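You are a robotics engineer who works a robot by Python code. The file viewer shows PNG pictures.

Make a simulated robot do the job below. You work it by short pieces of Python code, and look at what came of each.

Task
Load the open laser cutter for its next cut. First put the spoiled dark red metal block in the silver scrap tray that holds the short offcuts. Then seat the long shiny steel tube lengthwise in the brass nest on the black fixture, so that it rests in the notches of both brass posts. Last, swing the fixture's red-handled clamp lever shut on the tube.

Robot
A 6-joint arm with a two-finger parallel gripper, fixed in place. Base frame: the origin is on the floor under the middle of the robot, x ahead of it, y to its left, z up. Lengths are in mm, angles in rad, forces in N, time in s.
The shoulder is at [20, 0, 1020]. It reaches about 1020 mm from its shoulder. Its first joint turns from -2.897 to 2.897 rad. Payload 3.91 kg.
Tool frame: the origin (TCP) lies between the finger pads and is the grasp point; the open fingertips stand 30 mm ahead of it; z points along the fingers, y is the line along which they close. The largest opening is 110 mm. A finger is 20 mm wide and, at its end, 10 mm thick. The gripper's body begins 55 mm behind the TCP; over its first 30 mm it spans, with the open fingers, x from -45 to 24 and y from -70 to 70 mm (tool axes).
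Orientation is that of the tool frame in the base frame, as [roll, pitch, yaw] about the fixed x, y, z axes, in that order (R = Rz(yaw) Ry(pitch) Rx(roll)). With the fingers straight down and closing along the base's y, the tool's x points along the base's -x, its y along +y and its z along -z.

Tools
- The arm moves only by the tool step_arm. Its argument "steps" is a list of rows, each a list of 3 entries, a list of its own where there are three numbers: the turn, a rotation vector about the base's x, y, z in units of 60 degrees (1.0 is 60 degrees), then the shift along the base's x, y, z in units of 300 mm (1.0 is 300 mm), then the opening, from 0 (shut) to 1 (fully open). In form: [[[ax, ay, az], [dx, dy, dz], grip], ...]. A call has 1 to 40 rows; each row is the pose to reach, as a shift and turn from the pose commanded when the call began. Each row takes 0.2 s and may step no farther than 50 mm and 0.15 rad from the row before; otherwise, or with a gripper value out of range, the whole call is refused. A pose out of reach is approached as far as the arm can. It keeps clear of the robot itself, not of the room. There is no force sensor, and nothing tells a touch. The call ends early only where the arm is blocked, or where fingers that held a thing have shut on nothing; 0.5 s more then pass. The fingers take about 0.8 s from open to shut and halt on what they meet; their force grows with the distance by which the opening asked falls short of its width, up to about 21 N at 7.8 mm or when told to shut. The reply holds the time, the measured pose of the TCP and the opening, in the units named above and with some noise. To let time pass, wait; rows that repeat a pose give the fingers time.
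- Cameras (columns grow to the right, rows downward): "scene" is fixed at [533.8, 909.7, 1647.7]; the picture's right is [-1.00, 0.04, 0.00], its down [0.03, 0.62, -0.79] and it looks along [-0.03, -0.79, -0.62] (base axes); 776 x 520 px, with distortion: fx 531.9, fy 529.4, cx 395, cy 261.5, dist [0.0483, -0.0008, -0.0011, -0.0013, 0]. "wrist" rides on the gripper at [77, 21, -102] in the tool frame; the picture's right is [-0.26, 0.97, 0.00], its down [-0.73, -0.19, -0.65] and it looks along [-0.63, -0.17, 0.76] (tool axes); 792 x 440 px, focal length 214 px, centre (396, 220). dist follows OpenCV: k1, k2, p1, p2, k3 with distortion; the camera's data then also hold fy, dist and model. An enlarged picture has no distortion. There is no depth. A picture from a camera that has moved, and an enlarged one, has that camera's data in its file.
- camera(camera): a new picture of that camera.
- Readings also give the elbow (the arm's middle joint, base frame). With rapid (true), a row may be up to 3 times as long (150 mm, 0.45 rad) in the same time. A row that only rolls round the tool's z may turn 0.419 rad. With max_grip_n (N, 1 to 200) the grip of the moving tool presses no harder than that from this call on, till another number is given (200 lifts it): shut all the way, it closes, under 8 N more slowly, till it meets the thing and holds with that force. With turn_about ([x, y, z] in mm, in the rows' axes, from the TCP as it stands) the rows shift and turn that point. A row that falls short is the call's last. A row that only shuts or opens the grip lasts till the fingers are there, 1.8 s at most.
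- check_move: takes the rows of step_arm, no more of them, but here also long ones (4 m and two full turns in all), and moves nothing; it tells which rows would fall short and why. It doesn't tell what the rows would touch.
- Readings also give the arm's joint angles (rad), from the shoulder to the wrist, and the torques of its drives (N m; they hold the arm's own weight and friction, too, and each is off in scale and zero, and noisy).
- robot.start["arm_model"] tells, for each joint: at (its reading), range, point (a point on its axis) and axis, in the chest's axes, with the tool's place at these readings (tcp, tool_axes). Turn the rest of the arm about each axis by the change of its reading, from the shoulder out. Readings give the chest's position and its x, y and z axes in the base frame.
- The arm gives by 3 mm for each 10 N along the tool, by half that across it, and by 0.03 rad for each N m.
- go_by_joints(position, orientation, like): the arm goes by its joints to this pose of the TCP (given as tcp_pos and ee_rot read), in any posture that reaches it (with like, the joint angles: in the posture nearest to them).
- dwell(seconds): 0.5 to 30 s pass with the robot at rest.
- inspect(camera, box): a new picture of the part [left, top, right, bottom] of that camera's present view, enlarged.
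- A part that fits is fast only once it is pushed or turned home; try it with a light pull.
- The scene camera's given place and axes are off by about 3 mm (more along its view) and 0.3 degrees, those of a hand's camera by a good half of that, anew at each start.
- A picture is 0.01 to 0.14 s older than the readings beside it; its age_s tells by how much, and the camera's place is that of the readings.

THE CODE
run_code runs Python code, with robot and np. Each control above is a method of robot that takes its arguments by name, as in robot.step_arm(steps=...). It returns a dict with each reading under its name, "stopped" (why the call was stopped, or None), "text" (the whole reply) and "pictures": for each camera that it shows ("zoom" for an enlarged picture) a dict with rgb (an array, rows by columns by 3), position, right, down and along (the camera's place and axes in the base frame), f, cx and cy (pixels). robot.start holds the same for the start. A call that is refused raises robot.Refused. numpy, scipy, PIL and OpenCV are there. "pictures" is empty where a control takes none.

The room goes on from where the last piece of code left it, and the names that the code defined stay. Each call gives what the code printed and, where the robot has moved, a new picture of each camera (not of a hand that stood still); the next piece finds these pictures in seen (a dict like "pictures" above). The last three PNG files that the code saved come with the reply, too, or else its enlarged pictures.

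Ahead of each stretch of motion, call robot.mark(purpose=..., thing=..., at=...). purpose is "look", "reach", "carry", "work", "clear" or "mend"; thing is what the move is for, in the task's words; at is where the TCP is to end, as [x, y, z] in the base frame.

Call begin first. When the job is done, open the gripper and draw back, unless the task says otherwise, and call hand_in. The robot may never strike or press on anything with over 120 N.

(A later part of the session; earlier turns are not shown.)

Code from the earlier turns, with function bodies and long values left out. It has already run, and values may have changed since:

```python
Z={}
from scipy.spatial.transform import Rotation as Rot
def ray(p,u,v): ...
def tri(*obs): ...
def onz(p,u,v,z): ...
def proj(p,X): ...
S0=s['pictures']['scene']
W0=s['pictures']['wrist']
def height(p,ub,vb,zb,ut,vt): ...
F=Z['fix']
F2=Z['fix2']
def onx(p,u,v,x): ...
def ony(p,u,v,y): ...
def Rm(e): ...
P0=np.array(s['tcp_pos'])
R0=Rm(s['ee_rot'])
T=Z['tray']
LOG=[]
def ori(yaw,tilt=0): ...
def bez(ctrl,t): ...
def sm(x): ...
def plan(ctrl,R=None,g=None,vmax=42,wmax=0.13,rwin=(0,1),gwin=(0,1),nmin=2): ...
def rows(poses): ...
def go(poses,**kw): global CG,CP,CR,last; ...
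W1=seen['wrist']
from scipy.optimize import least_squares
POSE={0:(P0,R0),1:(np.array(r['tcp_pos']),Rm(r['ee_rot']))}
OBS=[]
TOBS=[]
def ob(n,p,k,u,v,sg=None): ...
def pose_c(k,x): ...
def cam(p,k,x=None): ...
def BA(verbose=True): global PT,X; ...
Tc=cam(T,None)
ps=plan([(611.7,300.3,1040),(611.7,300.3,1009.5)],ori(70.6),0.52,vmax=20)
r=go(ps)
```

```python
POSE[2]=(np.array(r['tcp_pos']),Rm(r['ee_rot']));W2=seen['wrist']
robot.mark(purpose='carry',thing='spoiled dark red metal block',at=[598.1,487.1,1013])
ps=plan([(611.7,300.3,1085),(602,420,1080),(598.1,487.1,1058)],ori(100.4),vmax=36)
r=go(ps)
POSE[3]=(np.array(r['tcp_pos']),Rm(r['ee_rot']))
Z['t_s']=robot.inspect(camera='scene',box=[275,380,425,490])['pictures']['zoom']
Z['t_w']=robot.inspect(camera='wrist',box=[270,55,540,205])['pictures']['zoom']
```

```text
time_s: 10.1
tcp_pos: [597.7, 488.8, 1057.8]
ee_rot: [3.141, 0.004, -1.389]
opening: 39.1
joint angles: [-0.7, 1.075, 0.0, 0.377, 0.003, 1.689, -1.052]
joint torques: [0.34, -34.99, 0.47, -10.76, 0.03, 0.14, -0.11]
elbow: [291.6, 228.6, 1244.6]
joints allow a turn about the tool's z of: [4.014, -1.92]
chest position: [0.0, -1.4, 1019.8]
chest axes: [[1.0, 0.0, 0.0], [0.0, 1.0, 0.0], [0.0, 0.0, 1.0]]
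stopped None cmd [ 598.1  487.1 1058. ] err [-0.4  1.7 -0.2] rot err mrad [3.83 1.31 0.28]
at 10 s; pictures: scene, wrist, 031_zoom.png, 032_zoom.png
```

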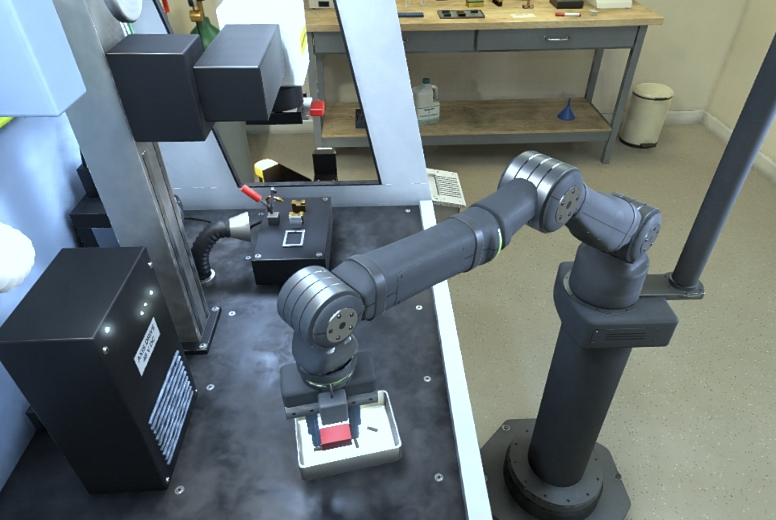

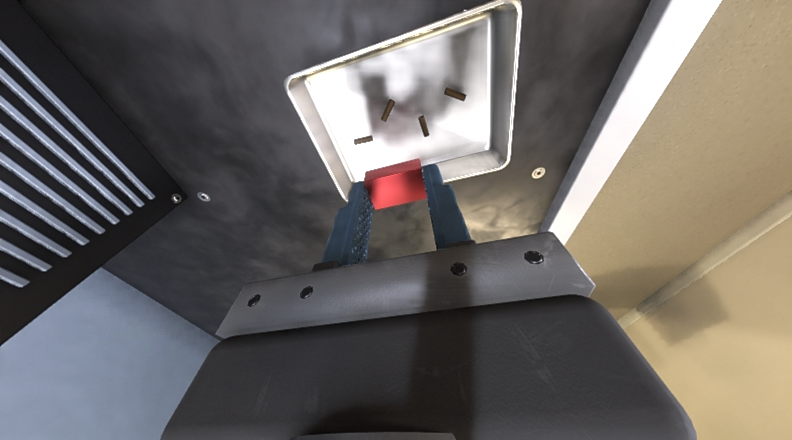

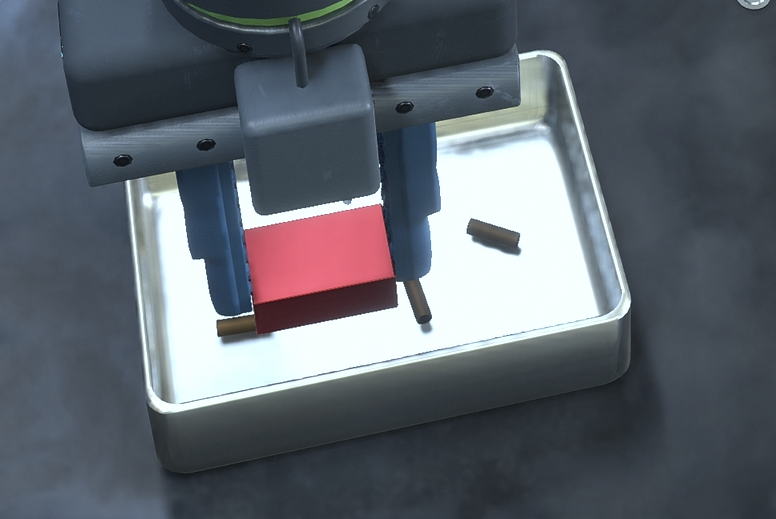

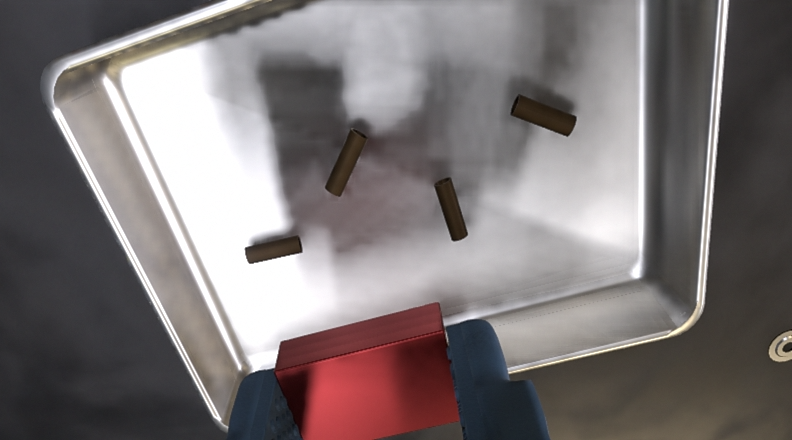

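```python
W3=seen['wrist']
ob('o1',T,None,244,324.5);ob('o1',Z['t_w'],3,273.5,249.5)
ob('o2',T,None,325.5,259.5);ob('o2',Z['t_w'],3,346,162)
ob('o3',T,None,416.5,296.5);ob('o3',Z['t_w'],3,451,209)
ob('o4',T,None,493.5,233.5);ob('o4',Z['t_w'],3,544,115.5)
ob('bolt5',W3,3,538.5,173);ob('bolt4',W2,2,649.5,114.5);ob('bolt5',W2,2,637.5,260.5)
BA()
c=cam(Z['t_w'],3);O=np.array([585.5,456.3]);UV=np.array([[0.9835,0.181],[-0.181,0.9835]])
for n,uv,z in [('floor corner',(640,280),976),('floor corner',(243,373),976),('floor edge',(500,314),976),('rim',(560,359),1007),('rim',(660,335),1007),('rimL',(150,285),1007),('off',(301,252),978.5),('off',(249,263),978.5),('off3',(452,241),978.5)]:
    print(n,UV@(onz(c,*uv,z)[:2]-O))
P,R=pose_c(3,X)
for a,b in [((245,230),(276,371)),((382,205),(443,332))]:
    Y,e=tri((cam(Z['t_s'],None),*a),(c,*b));print(Y,e,UV@(Y[:2]-O),R.T@(Y-P))
```

```text
scene [ 1.18 -0.19  0.43 -5.13 -1.43  1.4 ] wrist [ 1.56  0.73 -0.86  0.82  0.29  1.1 ] pad 1.092177980851676
[[ 0.02 -0.02 -0.15 -0.81 -0.28 -0.17]
 [-0.17 -0.16  0.09 -0.06  0.91  1.04]
 [ 0.06  0.13  0.11  0.18  0.23 -0.61]
 [ 0.06  0.05 -0.06  0.03 -0.22 -0.23]]
bolt2 [460.28  11.32 974.3 ] [0.66 0.65 0.76] [[0.3, 0.2], [-0.0, 0.4]]
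bolt3 [460.26 180.72 974.44] [0.58 0.62 0.72] [[0.1, 0.0], [-0.0, 0.1]]
bolt4 [460.35 350.21 973.87] [0.63 0.69 0.95] [[0.2, -0.3], [-0.3, -0.2], [-0.0, 0.1], [0.1, 0.2]]
bolt5 [460.51 519.42 973.83] [0.77 0.84 1.01] [[-0.0, -0.1], [0.3, -0.2], [-0.4, 0.0], [-0.1, 0.2]]
bFR [588.77 295.45 987.83] [0.53 0.57 0.77] [[-0.9, 0.1], [0.4, 0.1], [0.3, -0.4]]
bNR [596.99 318.17 987.84] [0.56 0.59 0.78] [[-1.6, 0.0], [1.0, -0.1], [0.4, -0.9]]
bNL [634.01 305.33 987.88] [0.56 0.59 0.79] [[-0.1, -0.3], [-0.8, -0.1], [0.4, 0.2]]
bFL [625.85 282.24 987.63] [0.55 0.58 0.79] [[-0.4, -0.3], [-0.2, -0.5], [0.3, 0.0]]
bFRb [588.8  295.07 974.56] [0.6  0.76 1.45] [[-0.0, 0.0], [0.0, 0.0]]
bFLb [625.5  281.9  974.34] [0.73 0.74 1.47] [[-0.1, 0.1], [0.1, -0.0]]
boltL4 [803.82 350.14 973.88] [1.46 1.66 2.11] [[0.0, 0.0], [-0.1, 0.1]]
boltL3 [803.38 180.74 973.88] [1.69 1.19 1.7 ] [[0.2, 0.4], [-0.2, 0.1]]
o1 [623.51 472.02 979.38] [0.61 0.63 1.17] [[-0.0, -0.0], [0.0, -0.0]]
o2 [600.23 450.66 979.23] [0.58 0.61 1.23] [[0.0, -0.0], [-0.0, 0.0]]
o3 [572.39 464.83 979.42] [0.59 0.61 1.17] [[-0.1, 0.0], [0.1, -0.0]]
o4 [549.03 443.87 979.46] [0.6  0.6  1.21] [[-0.0, 0.0], [0.0, -0.0]]
[ 1.7 -2.5  0.1 -2.4  0.8 -1.1  1.3  1.   1.4 -0.5  2.4  0.3 -2.   1.6
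 -1.7  1.7 -2.2  1.5 -1.8  2.8  0.2 -0.1 -0.4 -0.2]
floor corner [-63.4   47.32]
floor corner [65.9  46.26]
floor edge [-20.8   47.38]
rim [-32.33  48.76]
rim [-58.86  48.32]
rimL [67.1  0. ]
off [32.99 11.61]
off [48.86 10.72]
off3 [-10.07  19.88]
[ 617.73  479.02 1035.95] [0.03, 0.03] [35.81 16.51] [ 13.36 -17.88  21.73]
[ 579.55  472.36 1035.83] [0.15, 0.15] [-2.94 16.87] [13.02 20.87 21.87]
at 10 s; pictures: none, as the robot has not moved
```

```python
ps=plan([(600,487.5,1040),(600,487.6,1012.6)],vmax=18)
ps.append((ps[-1][0],ps[-1][1],0.43))
r=go(ps)
POSE[4]=(np.array(r['tcp_pos']),Rm(r['ee_rot']))
Z['t_w2']=robot.inspect(camera='wrist',box=[250,65,560,240])['pictures']['zoom']
A,e=tri((cam(Z['tube'],None),435,177),(cam(Z['w1'],0),299,260));print(A,e)
B,e=tri((cam(Z['tube'],None),330,312),(cam(Z['w1'],0),473,303));print(B,e)
print((A+B)/2,np.linalg.norm(A-B),np.degrees(np.arctan2(*(B-A)[1::-1])))
Fc=cam(F,None);F2c=cam(F2,None)
print(height(Fc,240,495,973,222,389));print(height(Fc,547,486,973,537,381))
zf=1033.2
print('stop',height(F2c,476,430,zf,465,340),height(F2c,577,428,zf,568,338))
print('far post',height(F2c,495,293,zf,486,220),height(F2c,608,291,zf,600,217))
print('near post',height(F2c,591,399,zf,581,319))
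print('pivot block',height(F2c,289,411,zf,278,338),height(F2c,379,409,zf,369,336))
for n,uv,z in [('stop back',(467,327),1058.6),('stop back',(567,325),1058.6),('near post back',(468,292),1054.5),('near post back',(585,290),1054.5),('near post front',(582,320),1054.5),('far post back',(489,188),1054.5),('far post back',(602,186),1054.5),('piv back',(288,295),1054),('piv back',(376,293),1054)]: print(n,onz(F2c,*uv,z))
```

```text
time_s: 11.5
tcp_pos: [599.8, 488.8, 1012.5]
ee_rot: [-3.141, 0.001, -1.389]
opening: 47.2
joint angles: [-0.7, 1.082, 0.0, 0.478, 0.002, 1.58, -1.052]
joint torques: [0.13, -34.71, 0.49, -10.47, 0.02, 0.07, -0.08]
elbow: [292.7, 229.5, 1246.1]
joints allow a turn about the tool's z of: [4.014, -1.92]
chest position: [0.0, -1.4, 1019.8]
chest axes: [[1.0, 0.0, 0.0], [0.0, 1.0, 0.0], [0.0, 0.0, 1.0]]
stopped None cmd [ 600.   487.6 1012.6] err [-0.2  1.2 -0.1] rot err mrad [ 1.09 -0.4   0.28]
[495.92  76.9  976.11] [0.12, 0.12]
[529.87 139.59 976.38] [0.01, 0.01]
[512.9  108.24 976.24] 71.29441492350057 61.56394299585815
(array([774.36,  98.82, 973.  ]), array([ 772.63,   98.32, 1033.46]))
(array([634.96,  98.67, 973.  ]), array([ 634.59,   98.63, 1033.4 ]))
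stop (array([ 711.67,   -8.44, 1033.2 ]), array([ 711.18,   -8.53, 1058.66])) (array([ 687.64,   -8.21, 1033.2 ]), array([ 687.02,   -8.31, 1058.65]))
far post (array([ 713.76,  -69.44, 1033.2 ]), array([ 713.47,  -69.49, 1054.37])) (array([ 685.69,  -69.1 , 1033.2 ]), array([ 685.43,  -69.14, 1054.68]))
near post (array([ 685.45,  -20.58, 1033.2 ]), array([ 685.41,  -20.59, 1056.03]))
pivot block (array([ 757.49,  -18.65, 1033.2 ]), array([ 757.09,  -18.75, 1053.95])) (array([ 735.99,  -18.54, 1033.2 ]), array([ 735.59,  -18.63, 1053.96]))
stop back [ 711.37  -14.27 1058.6 ]
stop back [ 687.82  -14.07 1058.6 ]
near post back [ 714.12  -36.28 1054.5 ]
near post back [ 686.04  -35.9  1054.5 ]
near post front [ 685.51  -22.54 1054.5 ]
far post back [ 714.36  -84.52 1054.5 ]
far post back [ 686.31  -84.21 1054.5 ]
piv back [ 757.44  -37.69 1054.  ]
piv back [ 736.37  -37.63 1054.  ]
at 12 s; pictures: scene, wrist, 035_zoom.png
```

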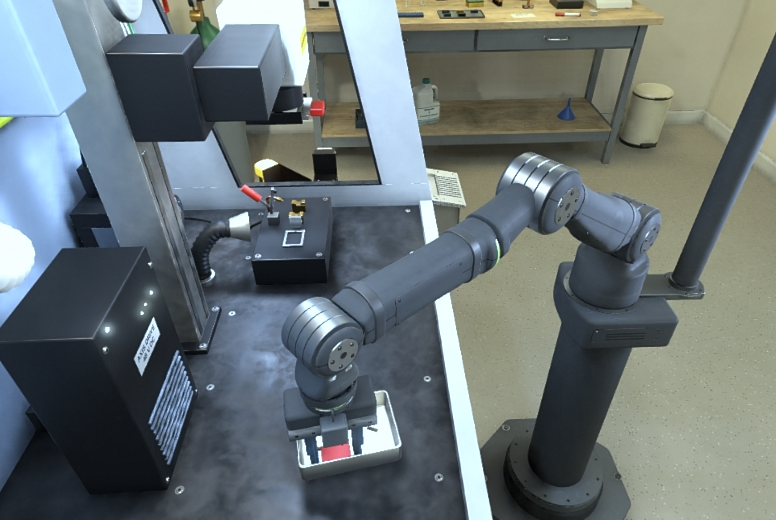

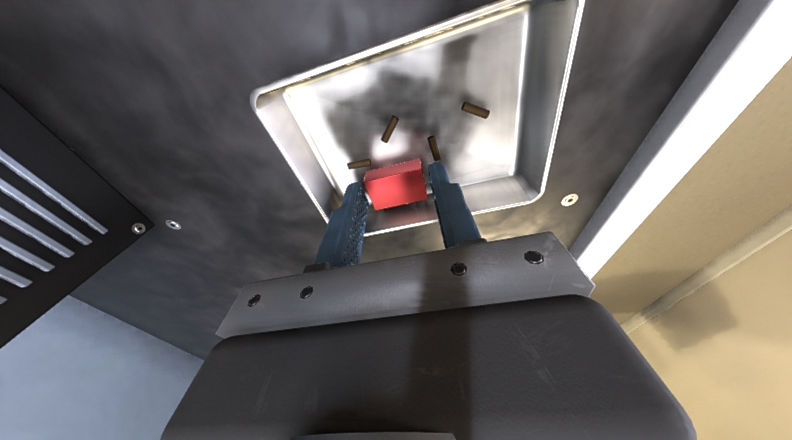

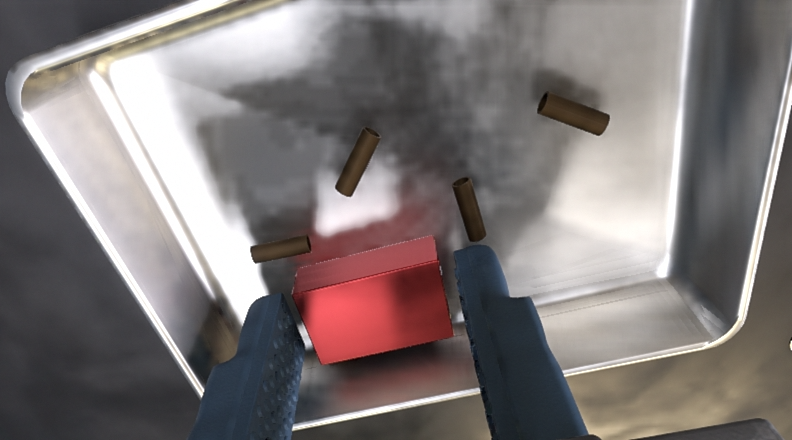

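```python
robot.mark(purpose='reach',thing='long shiny steel tube',at=[512.9,108.2,1004.5])
ps=plan([(600,487.6,1075),(600,487.6,1110),(560,330,1100),(512.9,108.2,1110),(512.9,108.2,1065)],ori(61.6),0.22,rwin=(0.12,1),gwin=(0.15,0.9))
for p in ps[:8]: print(p[0],round(p[2],2))
print(len(ps))
r=go(ps)
POSE[5]=(np.array(r['tcp_pos']),Rm(r['ee_rot']))
Z['u_w']=robot.inspect(camera='wrist',box=[290,100,490,210])['pictures']['zoom']
Z['u_w2']=robot.inspect(camera='wrist',box=[0,110,200,220])['pictures']['zoom']
Z['u_s']=robot.inspect(camera='scene',box=[330,225,450,305])['pictures']['zoom']
```

```text
[ 600.    487.59 1017.64] 0.43
[ 599.89  487.18 1031.87] 0.43
[ 598.77  482.68 1053.4 ] 0.43
[ 594.3   464.43 1074.48] 0.43
[ 586.93  433.89 1087.03] 0.41
[ 578.32  397.64 1093.89] 0.38
[ 569.1   358.35 1097.57] 0.36
[ 559.66  317.62 1099.19] 0.33
16
time_s: 15.1
tcp_pos: [511.2, 106.3, 1064.1]
ee_rot: [-3.141, 0.001, -2.065]
opening: 24.1
joint angles: [-0.216, 0.389, 0.0, 1.491, -0.002, 1.26, -0.859]
joint torques: [-0.29, -18.36, 0.51, -9.98, -0.06, 0.18, -0.02]
elbow: [146.5, 29.6, 1417.6]
joints allow a turn about the tool's z of: [3.84, -2.094]
chest position: [0.0, -1.4, 1019.8]
chest axes: [[1.0, 0.0, 0.0], [0.0, 1.0, 0.0], [0.0, 0.0, 1.0]]
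stopped None cmd [ 512.9  108.2 1065. ] err [-1.7 -1.9 -0.9] rot err mrad [ 0.6  -1.    1.47]
at 15 s; pictures: scene, wrist, 038_zoom.png, 039_zoom.png, 040_zoom.png
```

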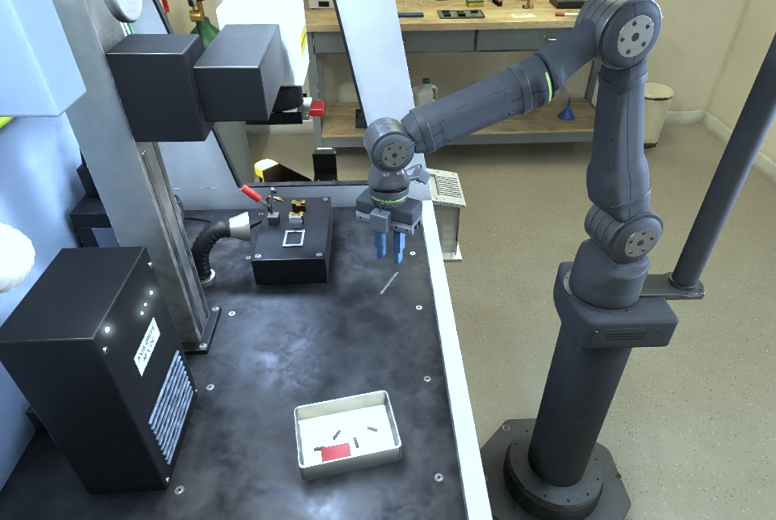

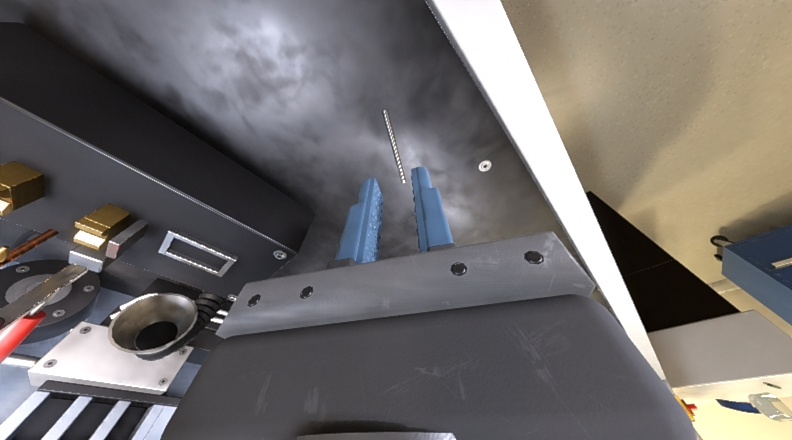

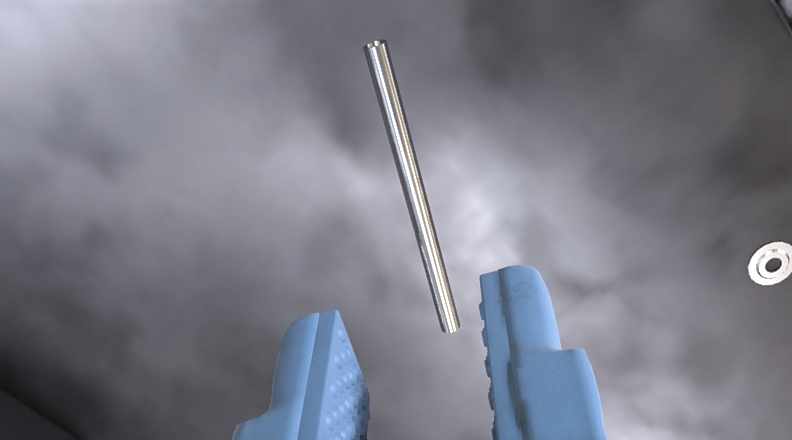

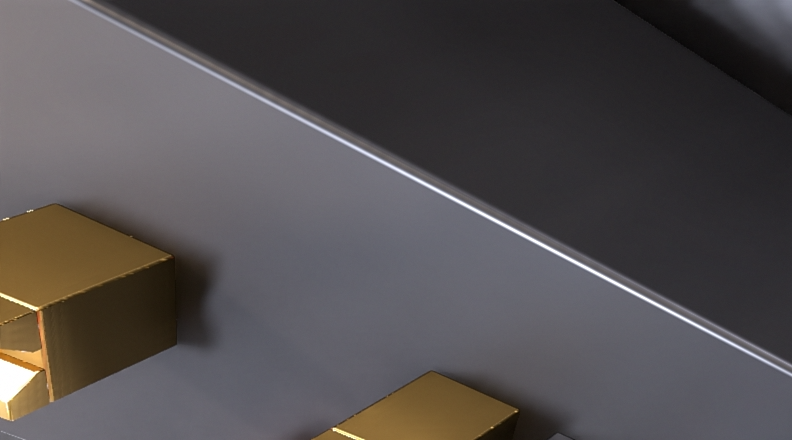

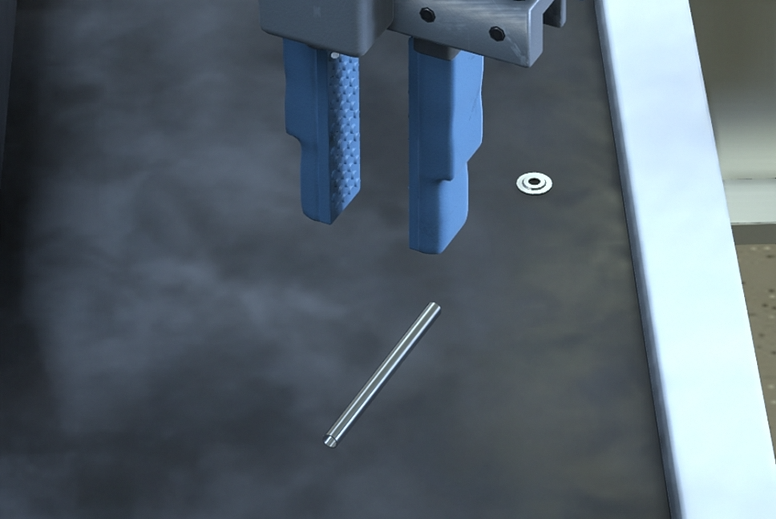

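```python
W5=seen['wrist']
Z['n_w']=robot.inspect(camera='wrist',box=[0,155,210,275])['pictures']['zoom']
Z['l_w']=robot.inspect(camera='wrist',box=[0,240,220,365])['pictures']['zoom']
Z['wr_s']=robot.inspect(camera='scene',box=[330,105,480,240])['pictures']['zoom']
```

```text
at 15 s; pictures: 042_zoom.png, 043_zoom.png, 044_zoom.png
```

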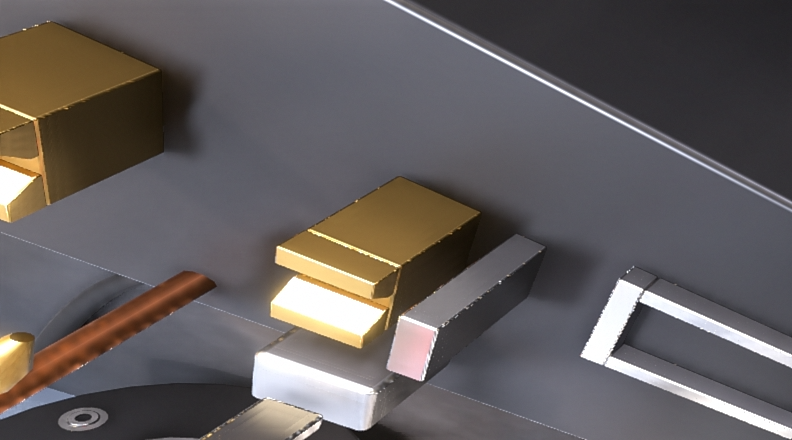

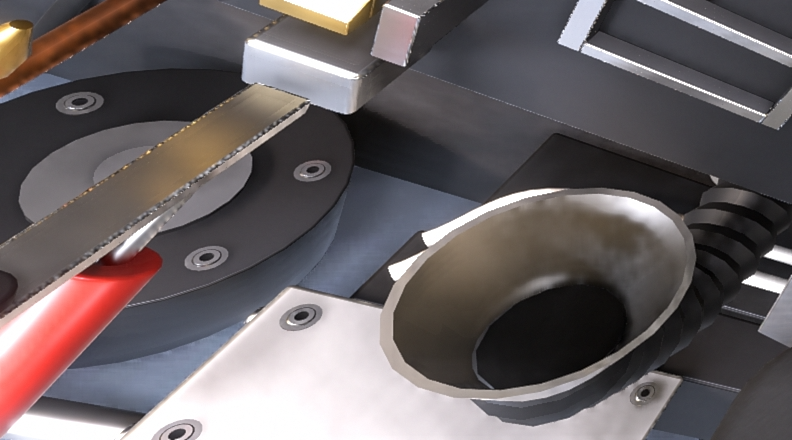

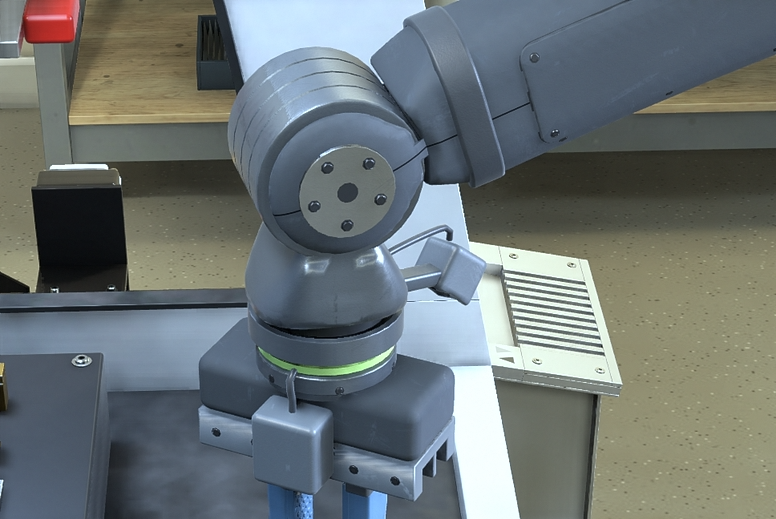

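```python
N=Z['n_w']
ob('tA',Z['tube'],None,435,177);ob('tA',Z['w1'],0,299,260);ob('tA',Z['u_w'],5,375,43.5)
ob('tB',Z['tube'],None,330,312);ob('tB',Z['w1'],0,473,303);ob('tB',Z['u_w'],5,450.5,328)
ob('bolt3',Z['u_w'],5,773.5,264.5)
ob('fpb',F2,None,608,291);ob('fpb',N,5,160,69)
ob('fpbL',F2,None,495,293);ob('fpbL',N,5,164,152)
ob('npb',F2,None,591,399);ob('npb',N,5,480,212)
ob('np_back_R',F2,None,585,290);ob('np_back_R',N,5,276,248)
ob('np_back_L',F2,None,468,292);ob('np_back_L',N,5,271,317)
ob('np_front_L',F2,None,463,322);ob('np_front_L',N,5,362,349)
ob('stop_b',F2,None,577,428);ob('stop_b',N,5,546,246)
ob('stop_backR',F2,None,567,325);ob('stop_backR',N,5,400,316)
ob('stop_backL',F2,None,467,327);ob('stop_backL',N,5,387,369)
ob('frameR',F2,None,600,447);ob('frameR',N,5,624,276)
ob('frameL',F2,None,435,451);ob('frameL',N,5,581,356)
ob('fbolt',F,None,511,361);ob('fbolt',W5,5,280.5,255.5)
for n,uv in dict(o1=(281.5,250),o2=(357.5,161.5),o3=(469.5,209.5),o4=(574,113.5)).items(): ob(n,Z['t_w2'],4,*uv)
for t,k,p,w,u,v in [((10,12.05,30),5,Z['u_w'],1,480,275),((10,-12.05,30),5,Z['u_w'],1,338,309),((-10,-12.05,30),5,Z['u_s'],0,331,224),((10,-12.05,30),5,Z['u_s'],0,361,189),((-10,12.05,30),5,Z['u_s'],0,409,248)]: TOBS.append((np.array(t,float),k,p,w,u,v))
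BA()
A,B=PT['tA'],PT['tB'];print((A+B)/2,np.linalg.norm(A-B),np.degrees(np.arctan2(*(B-A)[1::-1])))
c=cam(Z['u_w'],5);print('dia',np.linalg.norm(onz(c,363,46,976)-onz(c,386,40,976)))
P,R=pose_c(5,X);c=cam(Z['wr_s'],None);Wj=P+R@[0,0,-205];print(proj(c,Wj),c['f']/((Wj-c['position'])@c['along']))
for a,b in [((361,189),(338,309))]:
    Y,e=tri((cam(Z['u_s'],None),*a),(cam(Z['u_w'],5),*b));print(Y,e,R.T@(Y-P))
print('handle base',tri((cam(F2,None),212,187),(cam(Z['l_w'],5),120,260)))
```

```text
scene [ 2.06 -0.6   1.34 -4.14 -0.44  0.83] wrist [ 2.52  0.71 -0.68  1.9  -0.49  1.45] pad 1.055670316340208
[[-0.07 -0.02 -0.18 -0.81 -0.05 -1.06]
 [-0.25 -0.15  0.05  0.19  1.14  0.99]
 [ 0.08  0.13  0.1   0.22  0.19 -0.62]
 [-0.22  0.47  0.09  0.38  0.04 -0.05]
 [ 0.04 -0.45 -0.24 -0.12 -0.03 -0.07]
 [ 0.39  0.04  0.14 -0.22 -0.81  0.06]]
bolt2 [459.9   10.8  973.77] [0.61 0.6  0.69] [[0.4, 0.2], [-0.0, 0.4]]
bolt3 [459.94 180.16 973.91] [0.48 0.53 0.62] [[0.2, 0.0], [0.0, 0.1], [-0.1, 0.0]]
bolt4 [460.13 349.56 973.35] [0.56 0.65 0.88] [[0.2, -0.4], [-0.0, -0.3], [-0.2, -0.0], [0.1, 0.2]]
bolt5 [460.32 519.23 973.35] [0.71 0.81 0.94] [[0.0, 0.0], [0.3, -0.1], [-0.3, -0.2], [-0.1, 0.2]]
bFR [588.71 294.81 987.16] [0.46 0.51 0.69] [[-0.9, 0.0], [0.3, 0.1], [0.4, -0.4]]
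bNR [596.96 317.57 987.2 ] [0.49 0.54 0.7 ] [[-1.6, 0.1], [1.1, -0.0], [0.4, -0.9]]
bNL [634.06 304.71 987.23] [0.49 0.55 0.71] [[-0.2, -0.3], [-0.8, -0.1], [0.5, 0.2]]
bFL [625.88 281.57 986.96] [0.49 0.53 0.72] [[-0.5, -0.4], [-0.4, -0.4], [0.4, 0.0]]
bFRb [588.73 294.41 973.94] [0.53 0.72 1.38] [[-0.0, 0.0], [0.0, 0.0]]
bFLb [625.51 281.19 973.77] [0.68 0.69 1.41] [[-0.1, 0.2], [0.1, -0.0]]
boltL4 [804.07 349.63 973.35] [1.42 1.64 2.08] [[-0.0, -0.0], [0.1, -0.0]]
boltL3 [803.71 179.72 973.38] [1.62 1.09 1.63] [[0.0, 0.1], [-0.0, 0.0]]
o1 [623.56 471.96 979.43] [0.48 0.54 0.94] [[-0.1, -0.1], [0.3, 0.6], [-0.1, -0.2]]
o2 [600.36 450.4  978.92] [0.44 0.5  1.03] [[-0.2, 0.0], [-0.1, -0.1], [0.1, 0.0]]
o3 [572.43 464.68 979.31] [0.45 0.51 0.97] [[-0.2, -0.0], [0.2, 0.3], [0.0, -0.1]]
o4 [548.99 443.6  979.17] [0.5  0.49 1.02] [[-0.0, -0.0], [0.2, -0.1], [-0.1, 0.0]]
tA [495.7   76.78 975.66] [0.51 0.5  0.68] [[-0.2, 0.3], [1.0, -0.1], [-0.5, -0.5]]
tB [529.63 138.61 975.58] [0.51 0.55 0.65] [[0.1, -0.2], [-1.3, 0.1], [0.9, 0.7]]
fpb [ 684.95  -65.79 1034.82] [0.76 0.99 0.87] [[0.1, 0.5], [-0.2, 0.2]]
fpbL [ 712.85  -65.68 1034.78] [0.8  1.03 0.9 ] [[0.2, 1.2], [-0.4, 0.3]]
npb [ 684.9   -18.07 1034.87] [0.7  0.84 0.81] [[-0.2, -0.5], [0.3, -0.2]]
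np_back_R [ 685.22  -31.6  1057.45] [0.7  0.87 0.79] [[-0.2, -1.1], [0.4, -0.3]]
np_back_L [ 713.05  -31.48 1057.4 ] [0.73 0.91 0.81] [[-0.1, -0.2], [0.1, -0.1]]
np_front_L [ 712.6   -17.6  1057.56] [0.72 0.88 0.8 ] [[0.1, 0.3], [-0.2, 0.1]]
stop_b [ 687.18   -6.22 1034.56] [0.69 0.82 0.8 ] [[-0.2, -0.5], [0.3, -0.2]]
stop_backR [ 687.3   -11.75 1060.08] [0.67 0.82 0.76] [[-0.1, -0.4], [0.2, -0.1]]
stop_backL [ 710.71  -11.55 1060.32] [0.7  0.86 0.79] [[-0.1, -0.4], [0.2, -0.2]]
frameR [ 679.67    9.32 1038.35] [0.69 0.8  0.83] [[0.6, 2.1], [-0.9, 0.6]]
frameL [ 718.36    9.33 1039.34] [0.71 0.84 0.82] [[-0.0, -0.1], [0.1, -0.1]]
fbolt [ 645.79   89.07 1036.65] [0.86 0.91 0.99] [[0.7, 1.1], [-0.9, 0.6]]
[ 2.2 -1.2  1.  -1.2  1.7  0.   1.4  1.2  1.5 -0.3  2.5  0.5 -1.6  3.
 -1.3  3.  -1.1  2.6 -0.8  3.9  0.  -0.2 -0.5 -0.2 -1.9 -4.1 -3.1 -3.8
 -0.3  0.  -0.1 -0.9  0.8  0. ]
[512.66 107.69 975.62] 70.52625468155789 61.24858476429012
dia 4.931436818500731
[325.97 150.08] 2.361259934892
[ 518.38   93.93 1035.49] [0.03, 0.03] [  7.74 -11.82  28.75]
handle base (array([ 767.05,  -23.2 , 1092.58]), [0.28, 0.28])
at 15 s; pictures: none, as the robot has not moved
```

```python
WP={0:W0,1:W1,2:W2,3:W3,4:Z['t_w2'],5:W5}
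for k,p in WP.items():
    P,R=POSE[k];A_=np.stack([p['right'],p['down'],p['along']],1)
    print(k,R.T@(p['position']-P),Rot.from_matrix(R.T@A_).as_rotvec()*1000)
print(Z['u_w']['position'],W5['position'],N['position'])
```

```text
0 [  78.08   21.61 -101.42] [-500.18 -650.73 1744.91]
1 [  76.38   19.63 -101.22] [-499.08 -655.63 1743.19]
2 [  76.73   20.63 -102.77] [-500.07 -652.48 1743.8 ]
3 [  77.77   21.14 -102.5 ] [-499.4  -648.13 1743.61]
4 [  77.31   21.29 -103.09] [-502.17 -653.3  1743.6 ]
5 [  74.11   21.3  -102.19] [-498.69 -651.83 1742.7 ]
[ 457.2   51.1 1166.2] [ 457.2   51.1 1166.2] [ 457.2   51.1 1166.2]
at 15 s; pictures: none, as the robot has not moved
```

```python
MR=Rot.from_rotvec(np.array([-499.9,-652.0,1743.6])/1000).as_matrix();MP=np.array([77.2,21.0,-102.2])
def pose_of(p):
    A_=np.stack([p['right'],p['down'],p['along']],1);R=Rot.from_matrix(A_@MR.T).as_matrix();return p['position']-R@MP,R
for k,p in WP.items():
    POSE[k]=pose_of(p)
    if k: print(k,POSE[k][0]-LOG[k-1][0],Rot.from_matrix(POSE[k][1]@LOG[k-1][1].T).as_rotvec()*1000)
OBS[:]=[o for o in OBS if o[0] not in('frameR',)]
BA()
A,B=PT['tA'],PT['tB'];print((A+B)/2,np.linalg.norm(A-B),np.degrees(np.arctan2(*(B-A)[1::-1])))
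P,R=pose_c(5,X)
Y,e=tri((cam(Z['u_s'],None),361,189),(cam(Z['u_w'],5),338,309));print(Y,e,R.T@(Y-P))
P,R=pose_c(1,X)
for a,b in [((271,213),(152,303)),((240,265),(195,394))]:
    Y,e=tri((cam(Z['b_s'],None),*a),(cam(Z['b_w'],1),*b));print(Y,e,R.T@(Y-P))
```

```text
1 [ 1.13  1.25 -0.53] [-5.31  1.67  2.22]
2 [ 0.15  0.14 -0.2 ] [ 0.84  1.26 -1.94]
3 [-0.69  0.84 -0.13] [1.05 2.85 1.53]
4 [-0.53  1.25  0.95] [3.22 0.42 0.1 ]
5 [-0.5   0.88 -0.96] [-0.59 -1.32  2.2 ]
scene [ 1.77  1.07  1.54 -3.79 -2.27  0.26] wrist [1.64 0.09 0.11 1.67 0.57 0.92] pad 0.7268339437959493
[[ 0.21 -0.01 -0.2  -0.15  0.41 -0.14]
 [-0.61 -0.02 -0.05  0.25  0.45  0.44]
 [ 0.03  0.1   0.1   0.08  0.21 -0.54]
 [ 0.    0.54  0.09  0.44 -0.25  0.03]
 [ 0.32 -0.43 -0.26 -0.12 -0.2   0.03]
 [-0.09 -0.16  0.28 -0.2  -0.52 -0.1 ]]
bolt2 [460.36  10.98 972.3 ] [0.57 0.56 0.67] [[0.0, 0.0], [-0.0, 0.0]]
bolt3 [460.31 180.7  972.47] [0.45 0.49 0.58] [[0.2, -0.1], [0.1, -0.2], [-0.4, 0.1]]
bolt4 [460.39 350.39 971.99] [0.55 0.61 0.84] [[0.4, -0.5], [-0.1, -0.3], [-0.2, 0.1], [0.2, 0.1]]
bolt5 [460.62 520.29 971.91] [0.69 0.8  0.89] [[0.3, -0.1], [0.2, 0.0], [-0.4, -0.2], [-0.2, 0.1]]
bFR [589.22 295.5  985.93] [0.42 0.47 0.65] [[-0.4, 0.1], [0.4, 0.2], [0.1, -0.3]]
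bNR [597.47 318.3  985.97] [0.45 0.5  0.66] [[-1.1, 0.1], [1.1, 0.1], [0.2, -0.8]]
bNL [634.67 305.4  986.03] [0.46 0.5  0.67] [[0.2, -0.1], [-0.8, 0.2], [0.2, 0.3]]
bFL [626.46 282.23 985.74] [0.45 0.48 0.67] [[-0.1, -0.2], [-0.3, -0.2], [0.1, 0.1]]
bFRb [589.2  295.15 972.55] [0.5  0.68 1.36] [[-0.1, 0.1], [0.0, 0.0]]
bFLb [626.05 281.91 972.38] [0.66 0.65 1.4 ] [[-0.2, 0.3], [0.1, -0.0]]
boltL4 [805.17 350.25 972.32] [1.41 1.63 2.07] [[0.1, 0.1], [-0.1, 0.1]]
boltL3 [804.62 180.21 972.22] [1.62 1.05 1.62] [[0.2, 0.3], [-0.1, 0.1]]
o1 [624.32 472.95 978.29] [0.44 0.51 0.9 ] [[0.1, -0.0], [0.1, 0.6], [-0.1, -0.2]]
o2 [601.09 451.35 977.74] [0.4  0.46 0.99] [[-0.0, 0.0], [-0.2, -0.0], [0.1, 0.0]]
o3 [573.09 465.66 978.09] [0.41 0.48 0.93] [[0.0, -0.0], [0.1, 0.3], [-0.0, -0.1]]
o4 [549.58 444.53 977.91] [0.47 0.46 0.98] [[0.2, -0.1], [0.2, -0.0], [-0.1, 0.0]]
tA [496.17  77.04 974.23] [0.47 0.46 0.65] [[-0.4, 0.2], [0.9, -0.3], [-0.5, -0.4]]
tB [530.13 139.03 974.21] [0.48 0.51 0.62] [[0.1, -0.2], [-1.2, 0.0], [0.9, 0.7]]
fpb [ 685.47  -65.58 1033.98] [0.74 0.95 0.84] [[0.1, 0.4], [-0.2, 0.1]]
fpbL [ 713.42  -65.47 1033.91] [0.79 0.99 0.87] [[0.2, 1.3], [-0.4, 0.3]]
npb [ 685.46  -17.85 1033.97] [0.68 0.79 0.78] [[-0.2, -0.5], [0.3, -0.2]]
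np_back_R [ 685.72  -31.34 1056.62] [0.68 0.82 0.76] [[-0.2, -1.0], [0.4, -0.3]]
np_back_L [ 713.59  -31.22 1056.56] [0.72 0.87 0.78] [[-0.0, -0.0], [0.0, -0.0]]
np_front_L [ 713.15  -17.33 1056.71] [0.7  0.83 0.77] [[0.1, 0.5], [-0.2, 0.2]]
stop_b [ 687.76   -6.   1033.65] [0.67 0.77 0.77] [[-0.2, -0.5], [0.3, -0.2]]
stop_backR [ 687.81  -11.49 1059.23] [0.66 0.77 0.73] [[-0.1, -0.4], [0.2, -0.1]]
stop_backL [ 711.25  -11.28 1059.46] [0.69 0.81 0.76] [[-0.1, -0.2], [0.1, -0.1]]
frameL [ 718.97    9.57 1038.43] [0.69 0.8  0.79] [[0.0, 0.1], [-0.0, 0.0]]
fbolt [ 646.36   89.37 1035.65] [0.85 0.87 0.97] [[0.7, 1.1], [-0.9, 0.6]]
[-0.4 -0.2 -0.3 -0.5  0.3  0.8  0.3  0.8  0.4 -0.6  0.1  0.1 -0.   0.1
  0.3  0.4 -0.1 -0.4  0.3  1.   0.6 -0.1  0.1 -0.2 -0.3 -0.3 -0.3 -0.3
 -0.4  0.6 -0.1 -0.4 -0.2  0.3]
[513.15 108.03 974.22] 70.6856222967683 61.280599124574636
[ 518.83   94.31 1034.3 ] [0.09, 0.09] [  9.78 -12.6   30.04]
[ 636.93  285.77 1031.33] [0.01, 0.01] [  9.56 -32.19  30.14]
[ 643.15  303.76 1031.34] [0.19, 0.19] [ -9.48 -32.37  30.03]
at 15 s; pictures: none, as the robot has not moved
```

```python
robot.mark(purpose='reach',thing='long shiny steel tube',at=[513.3,107.6,1002.4])
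ps=plan([(513.3,107.6,1035),(513.3,107.6,1002.4)],ori(61.3),0.15,vmax=18)
ps.append((ps[-1][0],ps[-1][1],0.0))
r=go(ps)
Z['v_w']=robot.inspect(camera='wrist',box=[270,100,520,240])['pictures']['zoom']
Z['v_s']=robot.inspect(camera='scene',box=[340,245,440,312])['pictures']['zoom']
POSE[6]=pose_of(Z['v_w']);print(POSE[6][0])
```

```text
time_s: 17.2
tcp_pos: [512.1, 107.2, 1002.4]
ee_rot: [-3.14, -0.002, -2.072]
opening: 3.5
joint angles: [-0.215, 0.457, 0.0, 1.567, -0.002, 1.117, -0.852]
joint torques: [0.14, -19.46, 0.52, -9.18, 0.02, 0.18, -0.09]
elbow: [175.7, 34.4, 1409.8]
joints allow a turn about the tool's z of: [3.84, -2.094]
chest position: [0.0, -1.4, 1019.8]
chest axes: [[1.0, 0.0, 0.0], [0.0, 1.0, 0.0], [0.0, 0.0, 1.0]]
stopped None cmd [ 513.3  107.6 1002.4] err [-1.2 -0.4  0. ] rot err mrad [-2.52 -0.44 -0.29]
[ 512.99  108.11 1002.07]
at 17 s; pictures: scene, wrist, 046_zoom.png, 047_zoom.png
```

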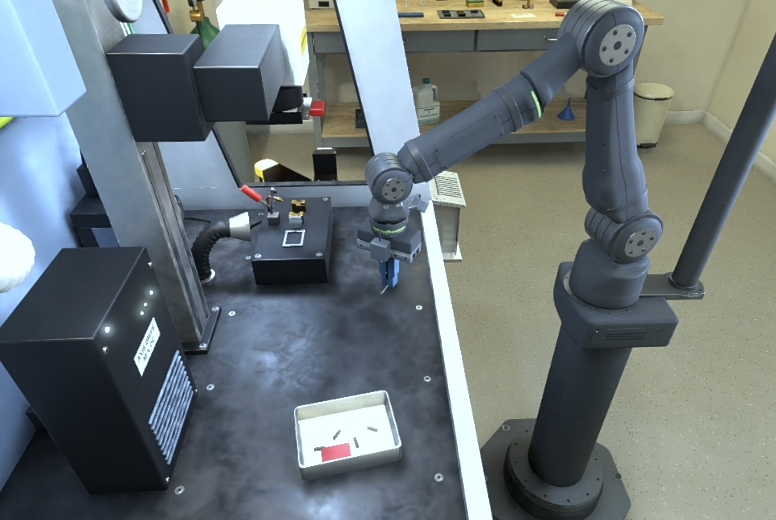

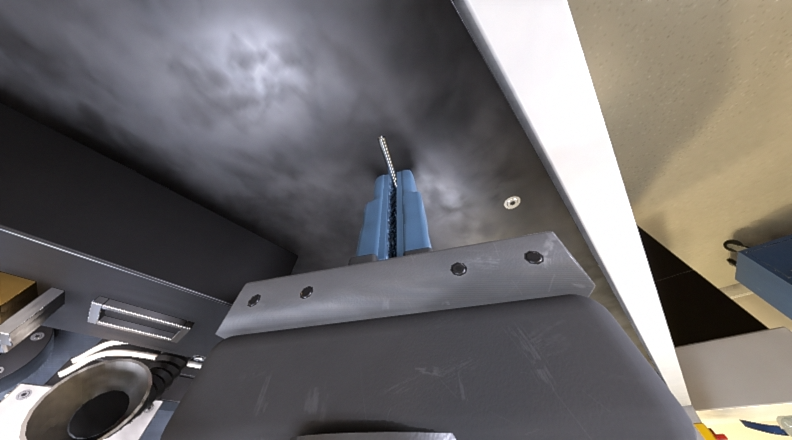

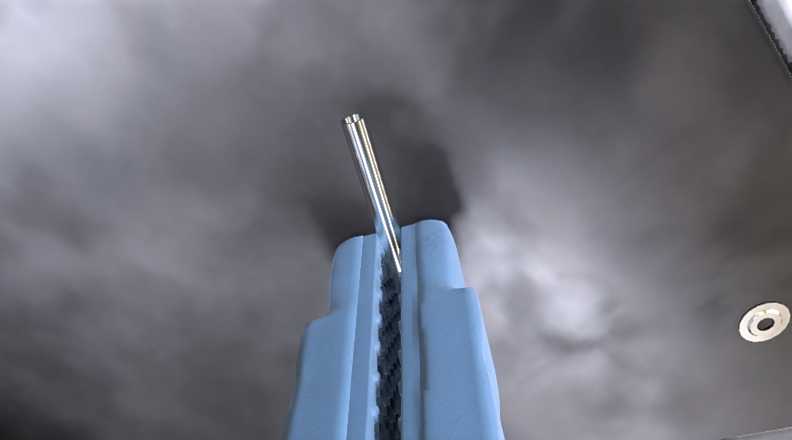

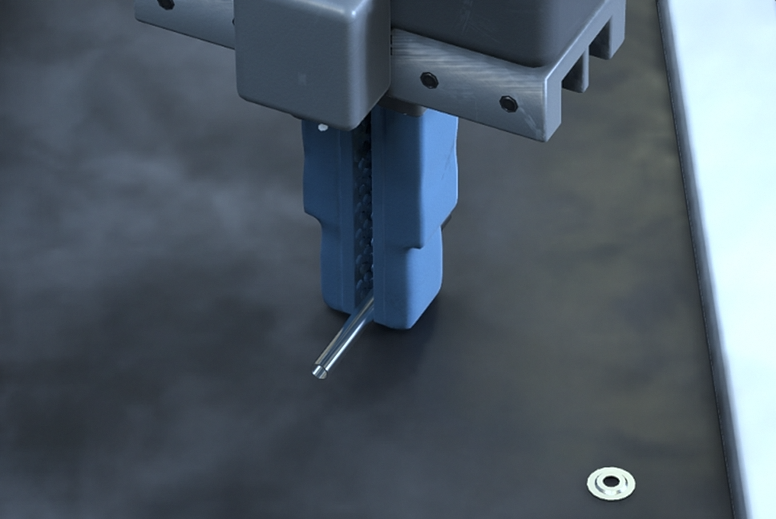

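```python
def boxpts(lo,hi,st=6):
    g=[np.linspace(a,b,max(2,int((b-a)/st)+1)) for a,b in zip(lo,hi)];return np.stack(np.meshgrid(*g),-1).reshape(-1,3)
def cyl(r_,z0,z1):
    a=np.linspace(0,2*np.pi,36);return np.array([[r_*np.cos(t),r_*np.sin(t),z] for t in a for z in np.linspace(z0,z1,12)])
def hand(P,R,g):
    h=g*55+0.7;parts={}
    parts['fing']=np.vstack([boxpts((-10,h,5),(10,h+10,30),3),boxpts((-10,-h-10,5),(10,-h,30),3),boxpts((-11,h,-55),(11,h+16,5),4),boxpts((-11,-h-16,-55),(11,-h,5),4)])
    parts['body']=np.vstack([boxpts((-24,-70,-80),(24,70,-55)),boxpts((-24,-62,-115),(24,62,-80)),boxpts((-47,-17,-110),(-24,17,-60))])
    parts['cam']=boxpts((55,0,-128),(99,42,-84));parts['neck']=cyl(36,-205,-110)
    out={k:P+v@R.T for k,v in parts.items()}
    Wj=P+R@[0,0,-205];az=np.arctan2(Wj[1],Wj[0]-20);ax=np.array([-np.sin(az),np.cos(az),0]);e1=np.array([np.cos(az),np.sin(az),0])
    out['wrist']=Wj+cyl(42,-48,48)@np.stack([e1,[0,0,1],ax]);return out
OBST={'fixture':((634,-124,970),(773,103,1034)),'head':((618,-110,1240),(780,40,1500)),'wall':((395,-220,970),(1000,-172,1700)),'npost':((685,-31.4,1034),(714,-17.5,1056.7)),'fpost':((685,-79.5,1034),(714,-65.5,1056.7)),'stop':((687,-11.5,1034),(712,-6,1059.5)),'hood':((778,5,1045),(830,85,1125))}
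def clear(poses,show=40):
    best={}
    for P,R,g in poses:
        for k,v in hand(np.array(P),R,g).items():
            for n,(lo,hi) in OBST.items():
                d=np.linalg.norm(np.maximum(0,np.maximum(np.array(lo)-v,v-np.array(hi))),axis=1).min()
                best[k,n]=min(best.get((k,n),1e9),d)
    print({k:round(float(v),1) for k,v in best.items() if v<show})
print('wall',onz(cam(S0,None),335,207,971.7))
P,R=POSE[6];X=np.r_[X,np.zeros(6)]
def in_tool_plane(c,u,v,P,R):
    o,d=ray(c,u,v);o=R.T@(o-P);d=R.T@d;return o,d
o,d=in_tool_plane(cam(Z['v_w'],6),352,119,P,R);print('A',o+d*(27.8-o[2])/d[2])
o,d=in_tool_plane(cam(Z['v_s'],None),319,372,P,R);print('B',o+d*(27.8-o[2])/d[2])
RN=ori(90,45);TT=np.array([0,0,27.8])
pre=np.array([668,-49.5,1075])-RN@TT;print(pre)
ps=plan([(513.3,107.6,1080),(540,-30,1100),pre],RN,rwin=(0.1,0.9),vmax=32)
print(len(ps));clear(ps);print(robot.check_move(steps=rows(ps))['text'])
```

```text
wall [ 632.88 -182.56  971.7 ]
A [-712.67  341.89   27.8 ]
B [-35.38   0.01  27.8 ]
[ 648.34  -49.5  1094.66]
17
{('fing', 'fixture'): 31.9, ('fing', 'npost'): 24.2, ('fing', 'fpost'): 23.5, ('fing', 'stop'): 35.8, ('body', 'head'): 21.4, ('cam', 'wall'): 23.5}
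every row is in reach
at 17 s; pictures: scene, wrist
```

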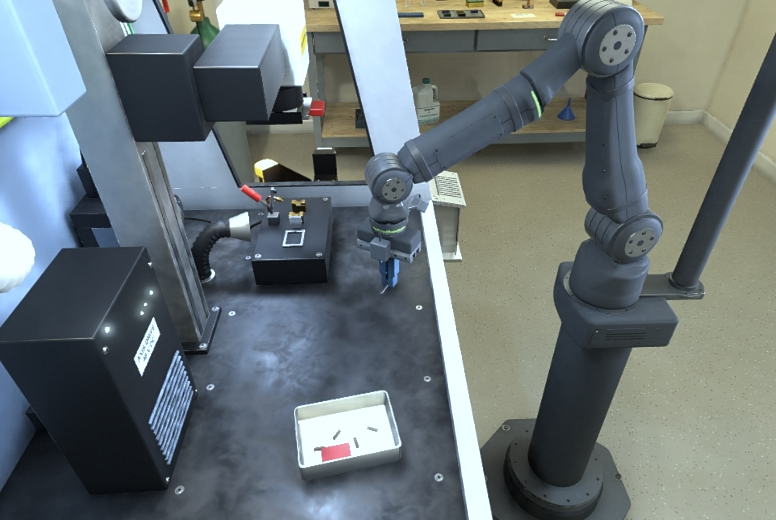

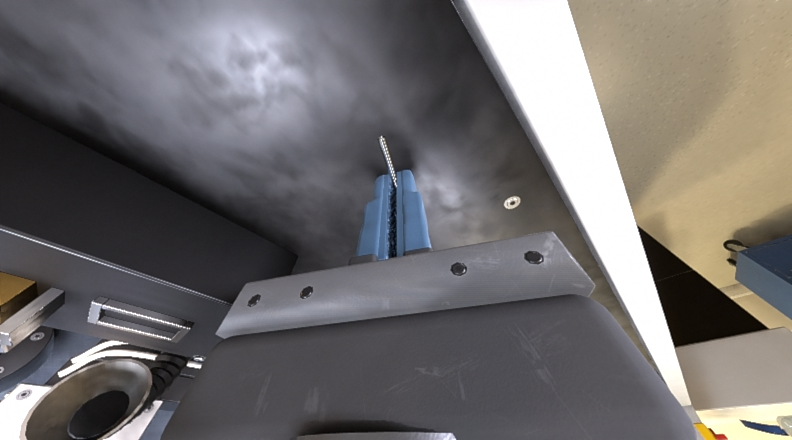

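```python
X=np.r_[X[:13+36],np.zeros(200)]
o,d=in_tool_plane(cam(Z['v_w'],6),352,119,P,R);print('A',o+d*(27.8-o[2])/d[2])
robot.mark(purpose='carry',thing='long shiny steel tube',at=[679.8,-49.5,1073.8])
r=go(ps)
Z['p_w']=robot.inspect(camera='wrist',box=[270,100,520,240])['pictures']['zoom']
Z['p_s']=robot.inspect(camera='scene',box=[235,172,335,239])['pictures']['zoom']
POSE[7]=pose_of(Z['p_w']);print(POSE[7][0])
```

```text
A [35.65 -0.16 27.8 ]
time_s: 21.0
tcp_pos: [646.7, -49.2, 1094.9]
ee_rot: [-2.355, 0.0, -1.573]
opening: 3.5
joint angles: [0.103, 0.379, 0.0, 1.587, 0.183, 0.398, -1.81]
joint torques: [0.29, -18.99, 0.45, -10.6, 0.17, -0.73, -0.14]
elbow: [145.6, -14.9, 1420.1]
joints allow a turn about the tool's z of: [4.712, -1.222]
chest position: [0.1, -1.4, 1019.8]
chest axes: [[1.0, 0.0, -0.0001], [0.0, 1.0, 0.0], [0.0001, 0.0, 1.0]]
stopped None cmd [ 648.34  -49.5  1094.66] err [-1.64  0.3   0.24] rot err mrad [-0.   -1.19 -2.2 ]
[ 648.53  -50.24 1095.74]
at 21 s; pictures: scene, wrist, 052_zoom.png, 053_zoom.png
```

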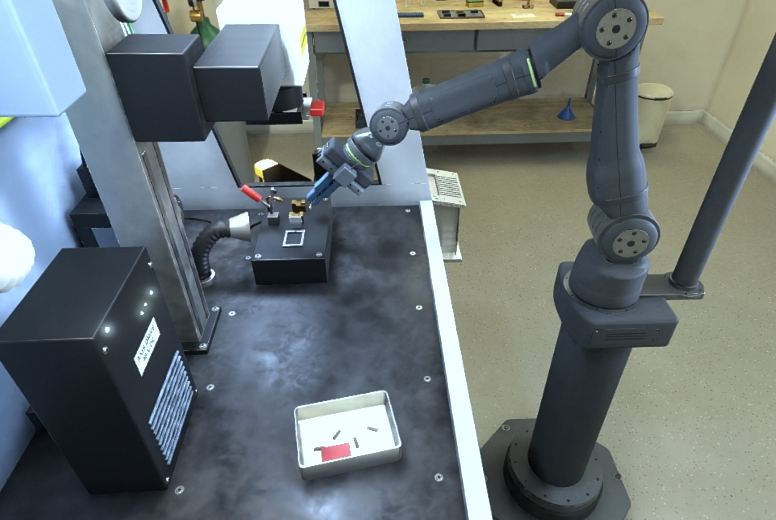

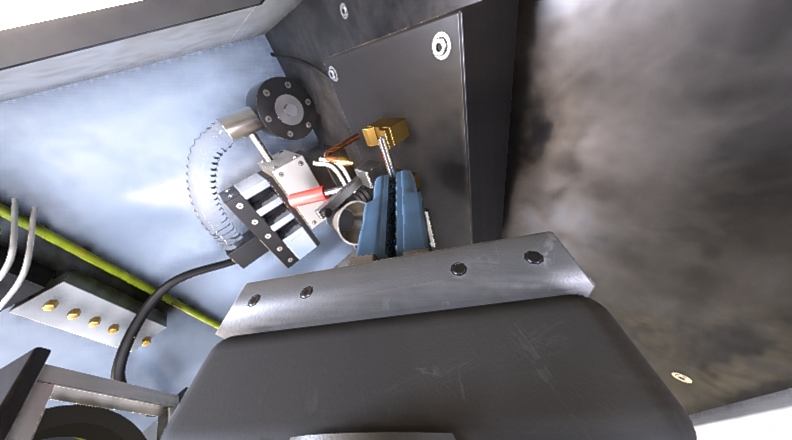

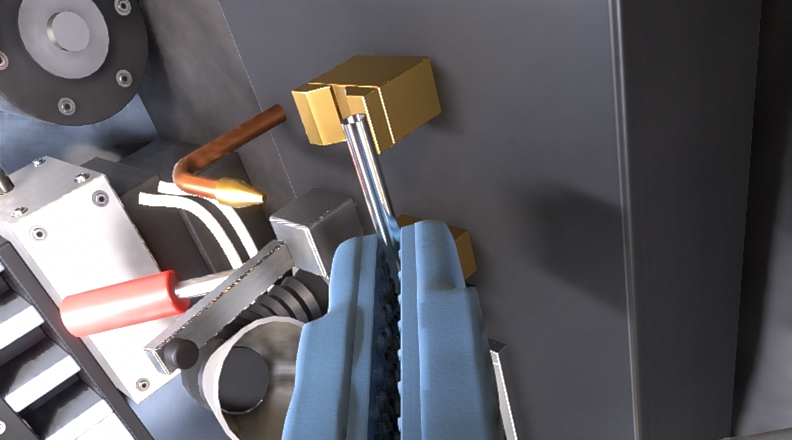

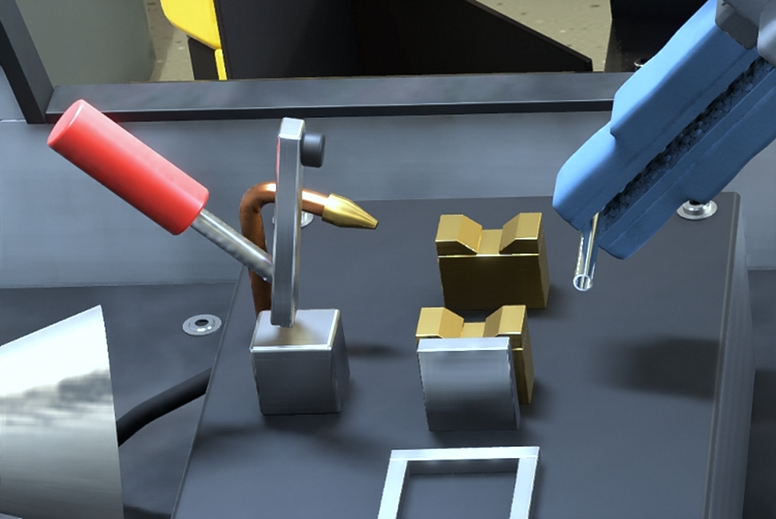

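```python
W7=seen['wrist']
Z['p_w2']=robot.inspect(camera='wrist',box=[325,105,445,172])['pictures']['zoom']
Z['p_w3']=robot.inspect(camera='wrist',box=[270,155,400,227])['pictures']['zoom']
Z['p_w4']=robot.inspect(camera='wrist',box=[0,320,216,440])['pictures']['zoom']
```

```text
at 21 s; pictures: 055_zoom.png, 056_zoom.png, 057_zoom.png
```

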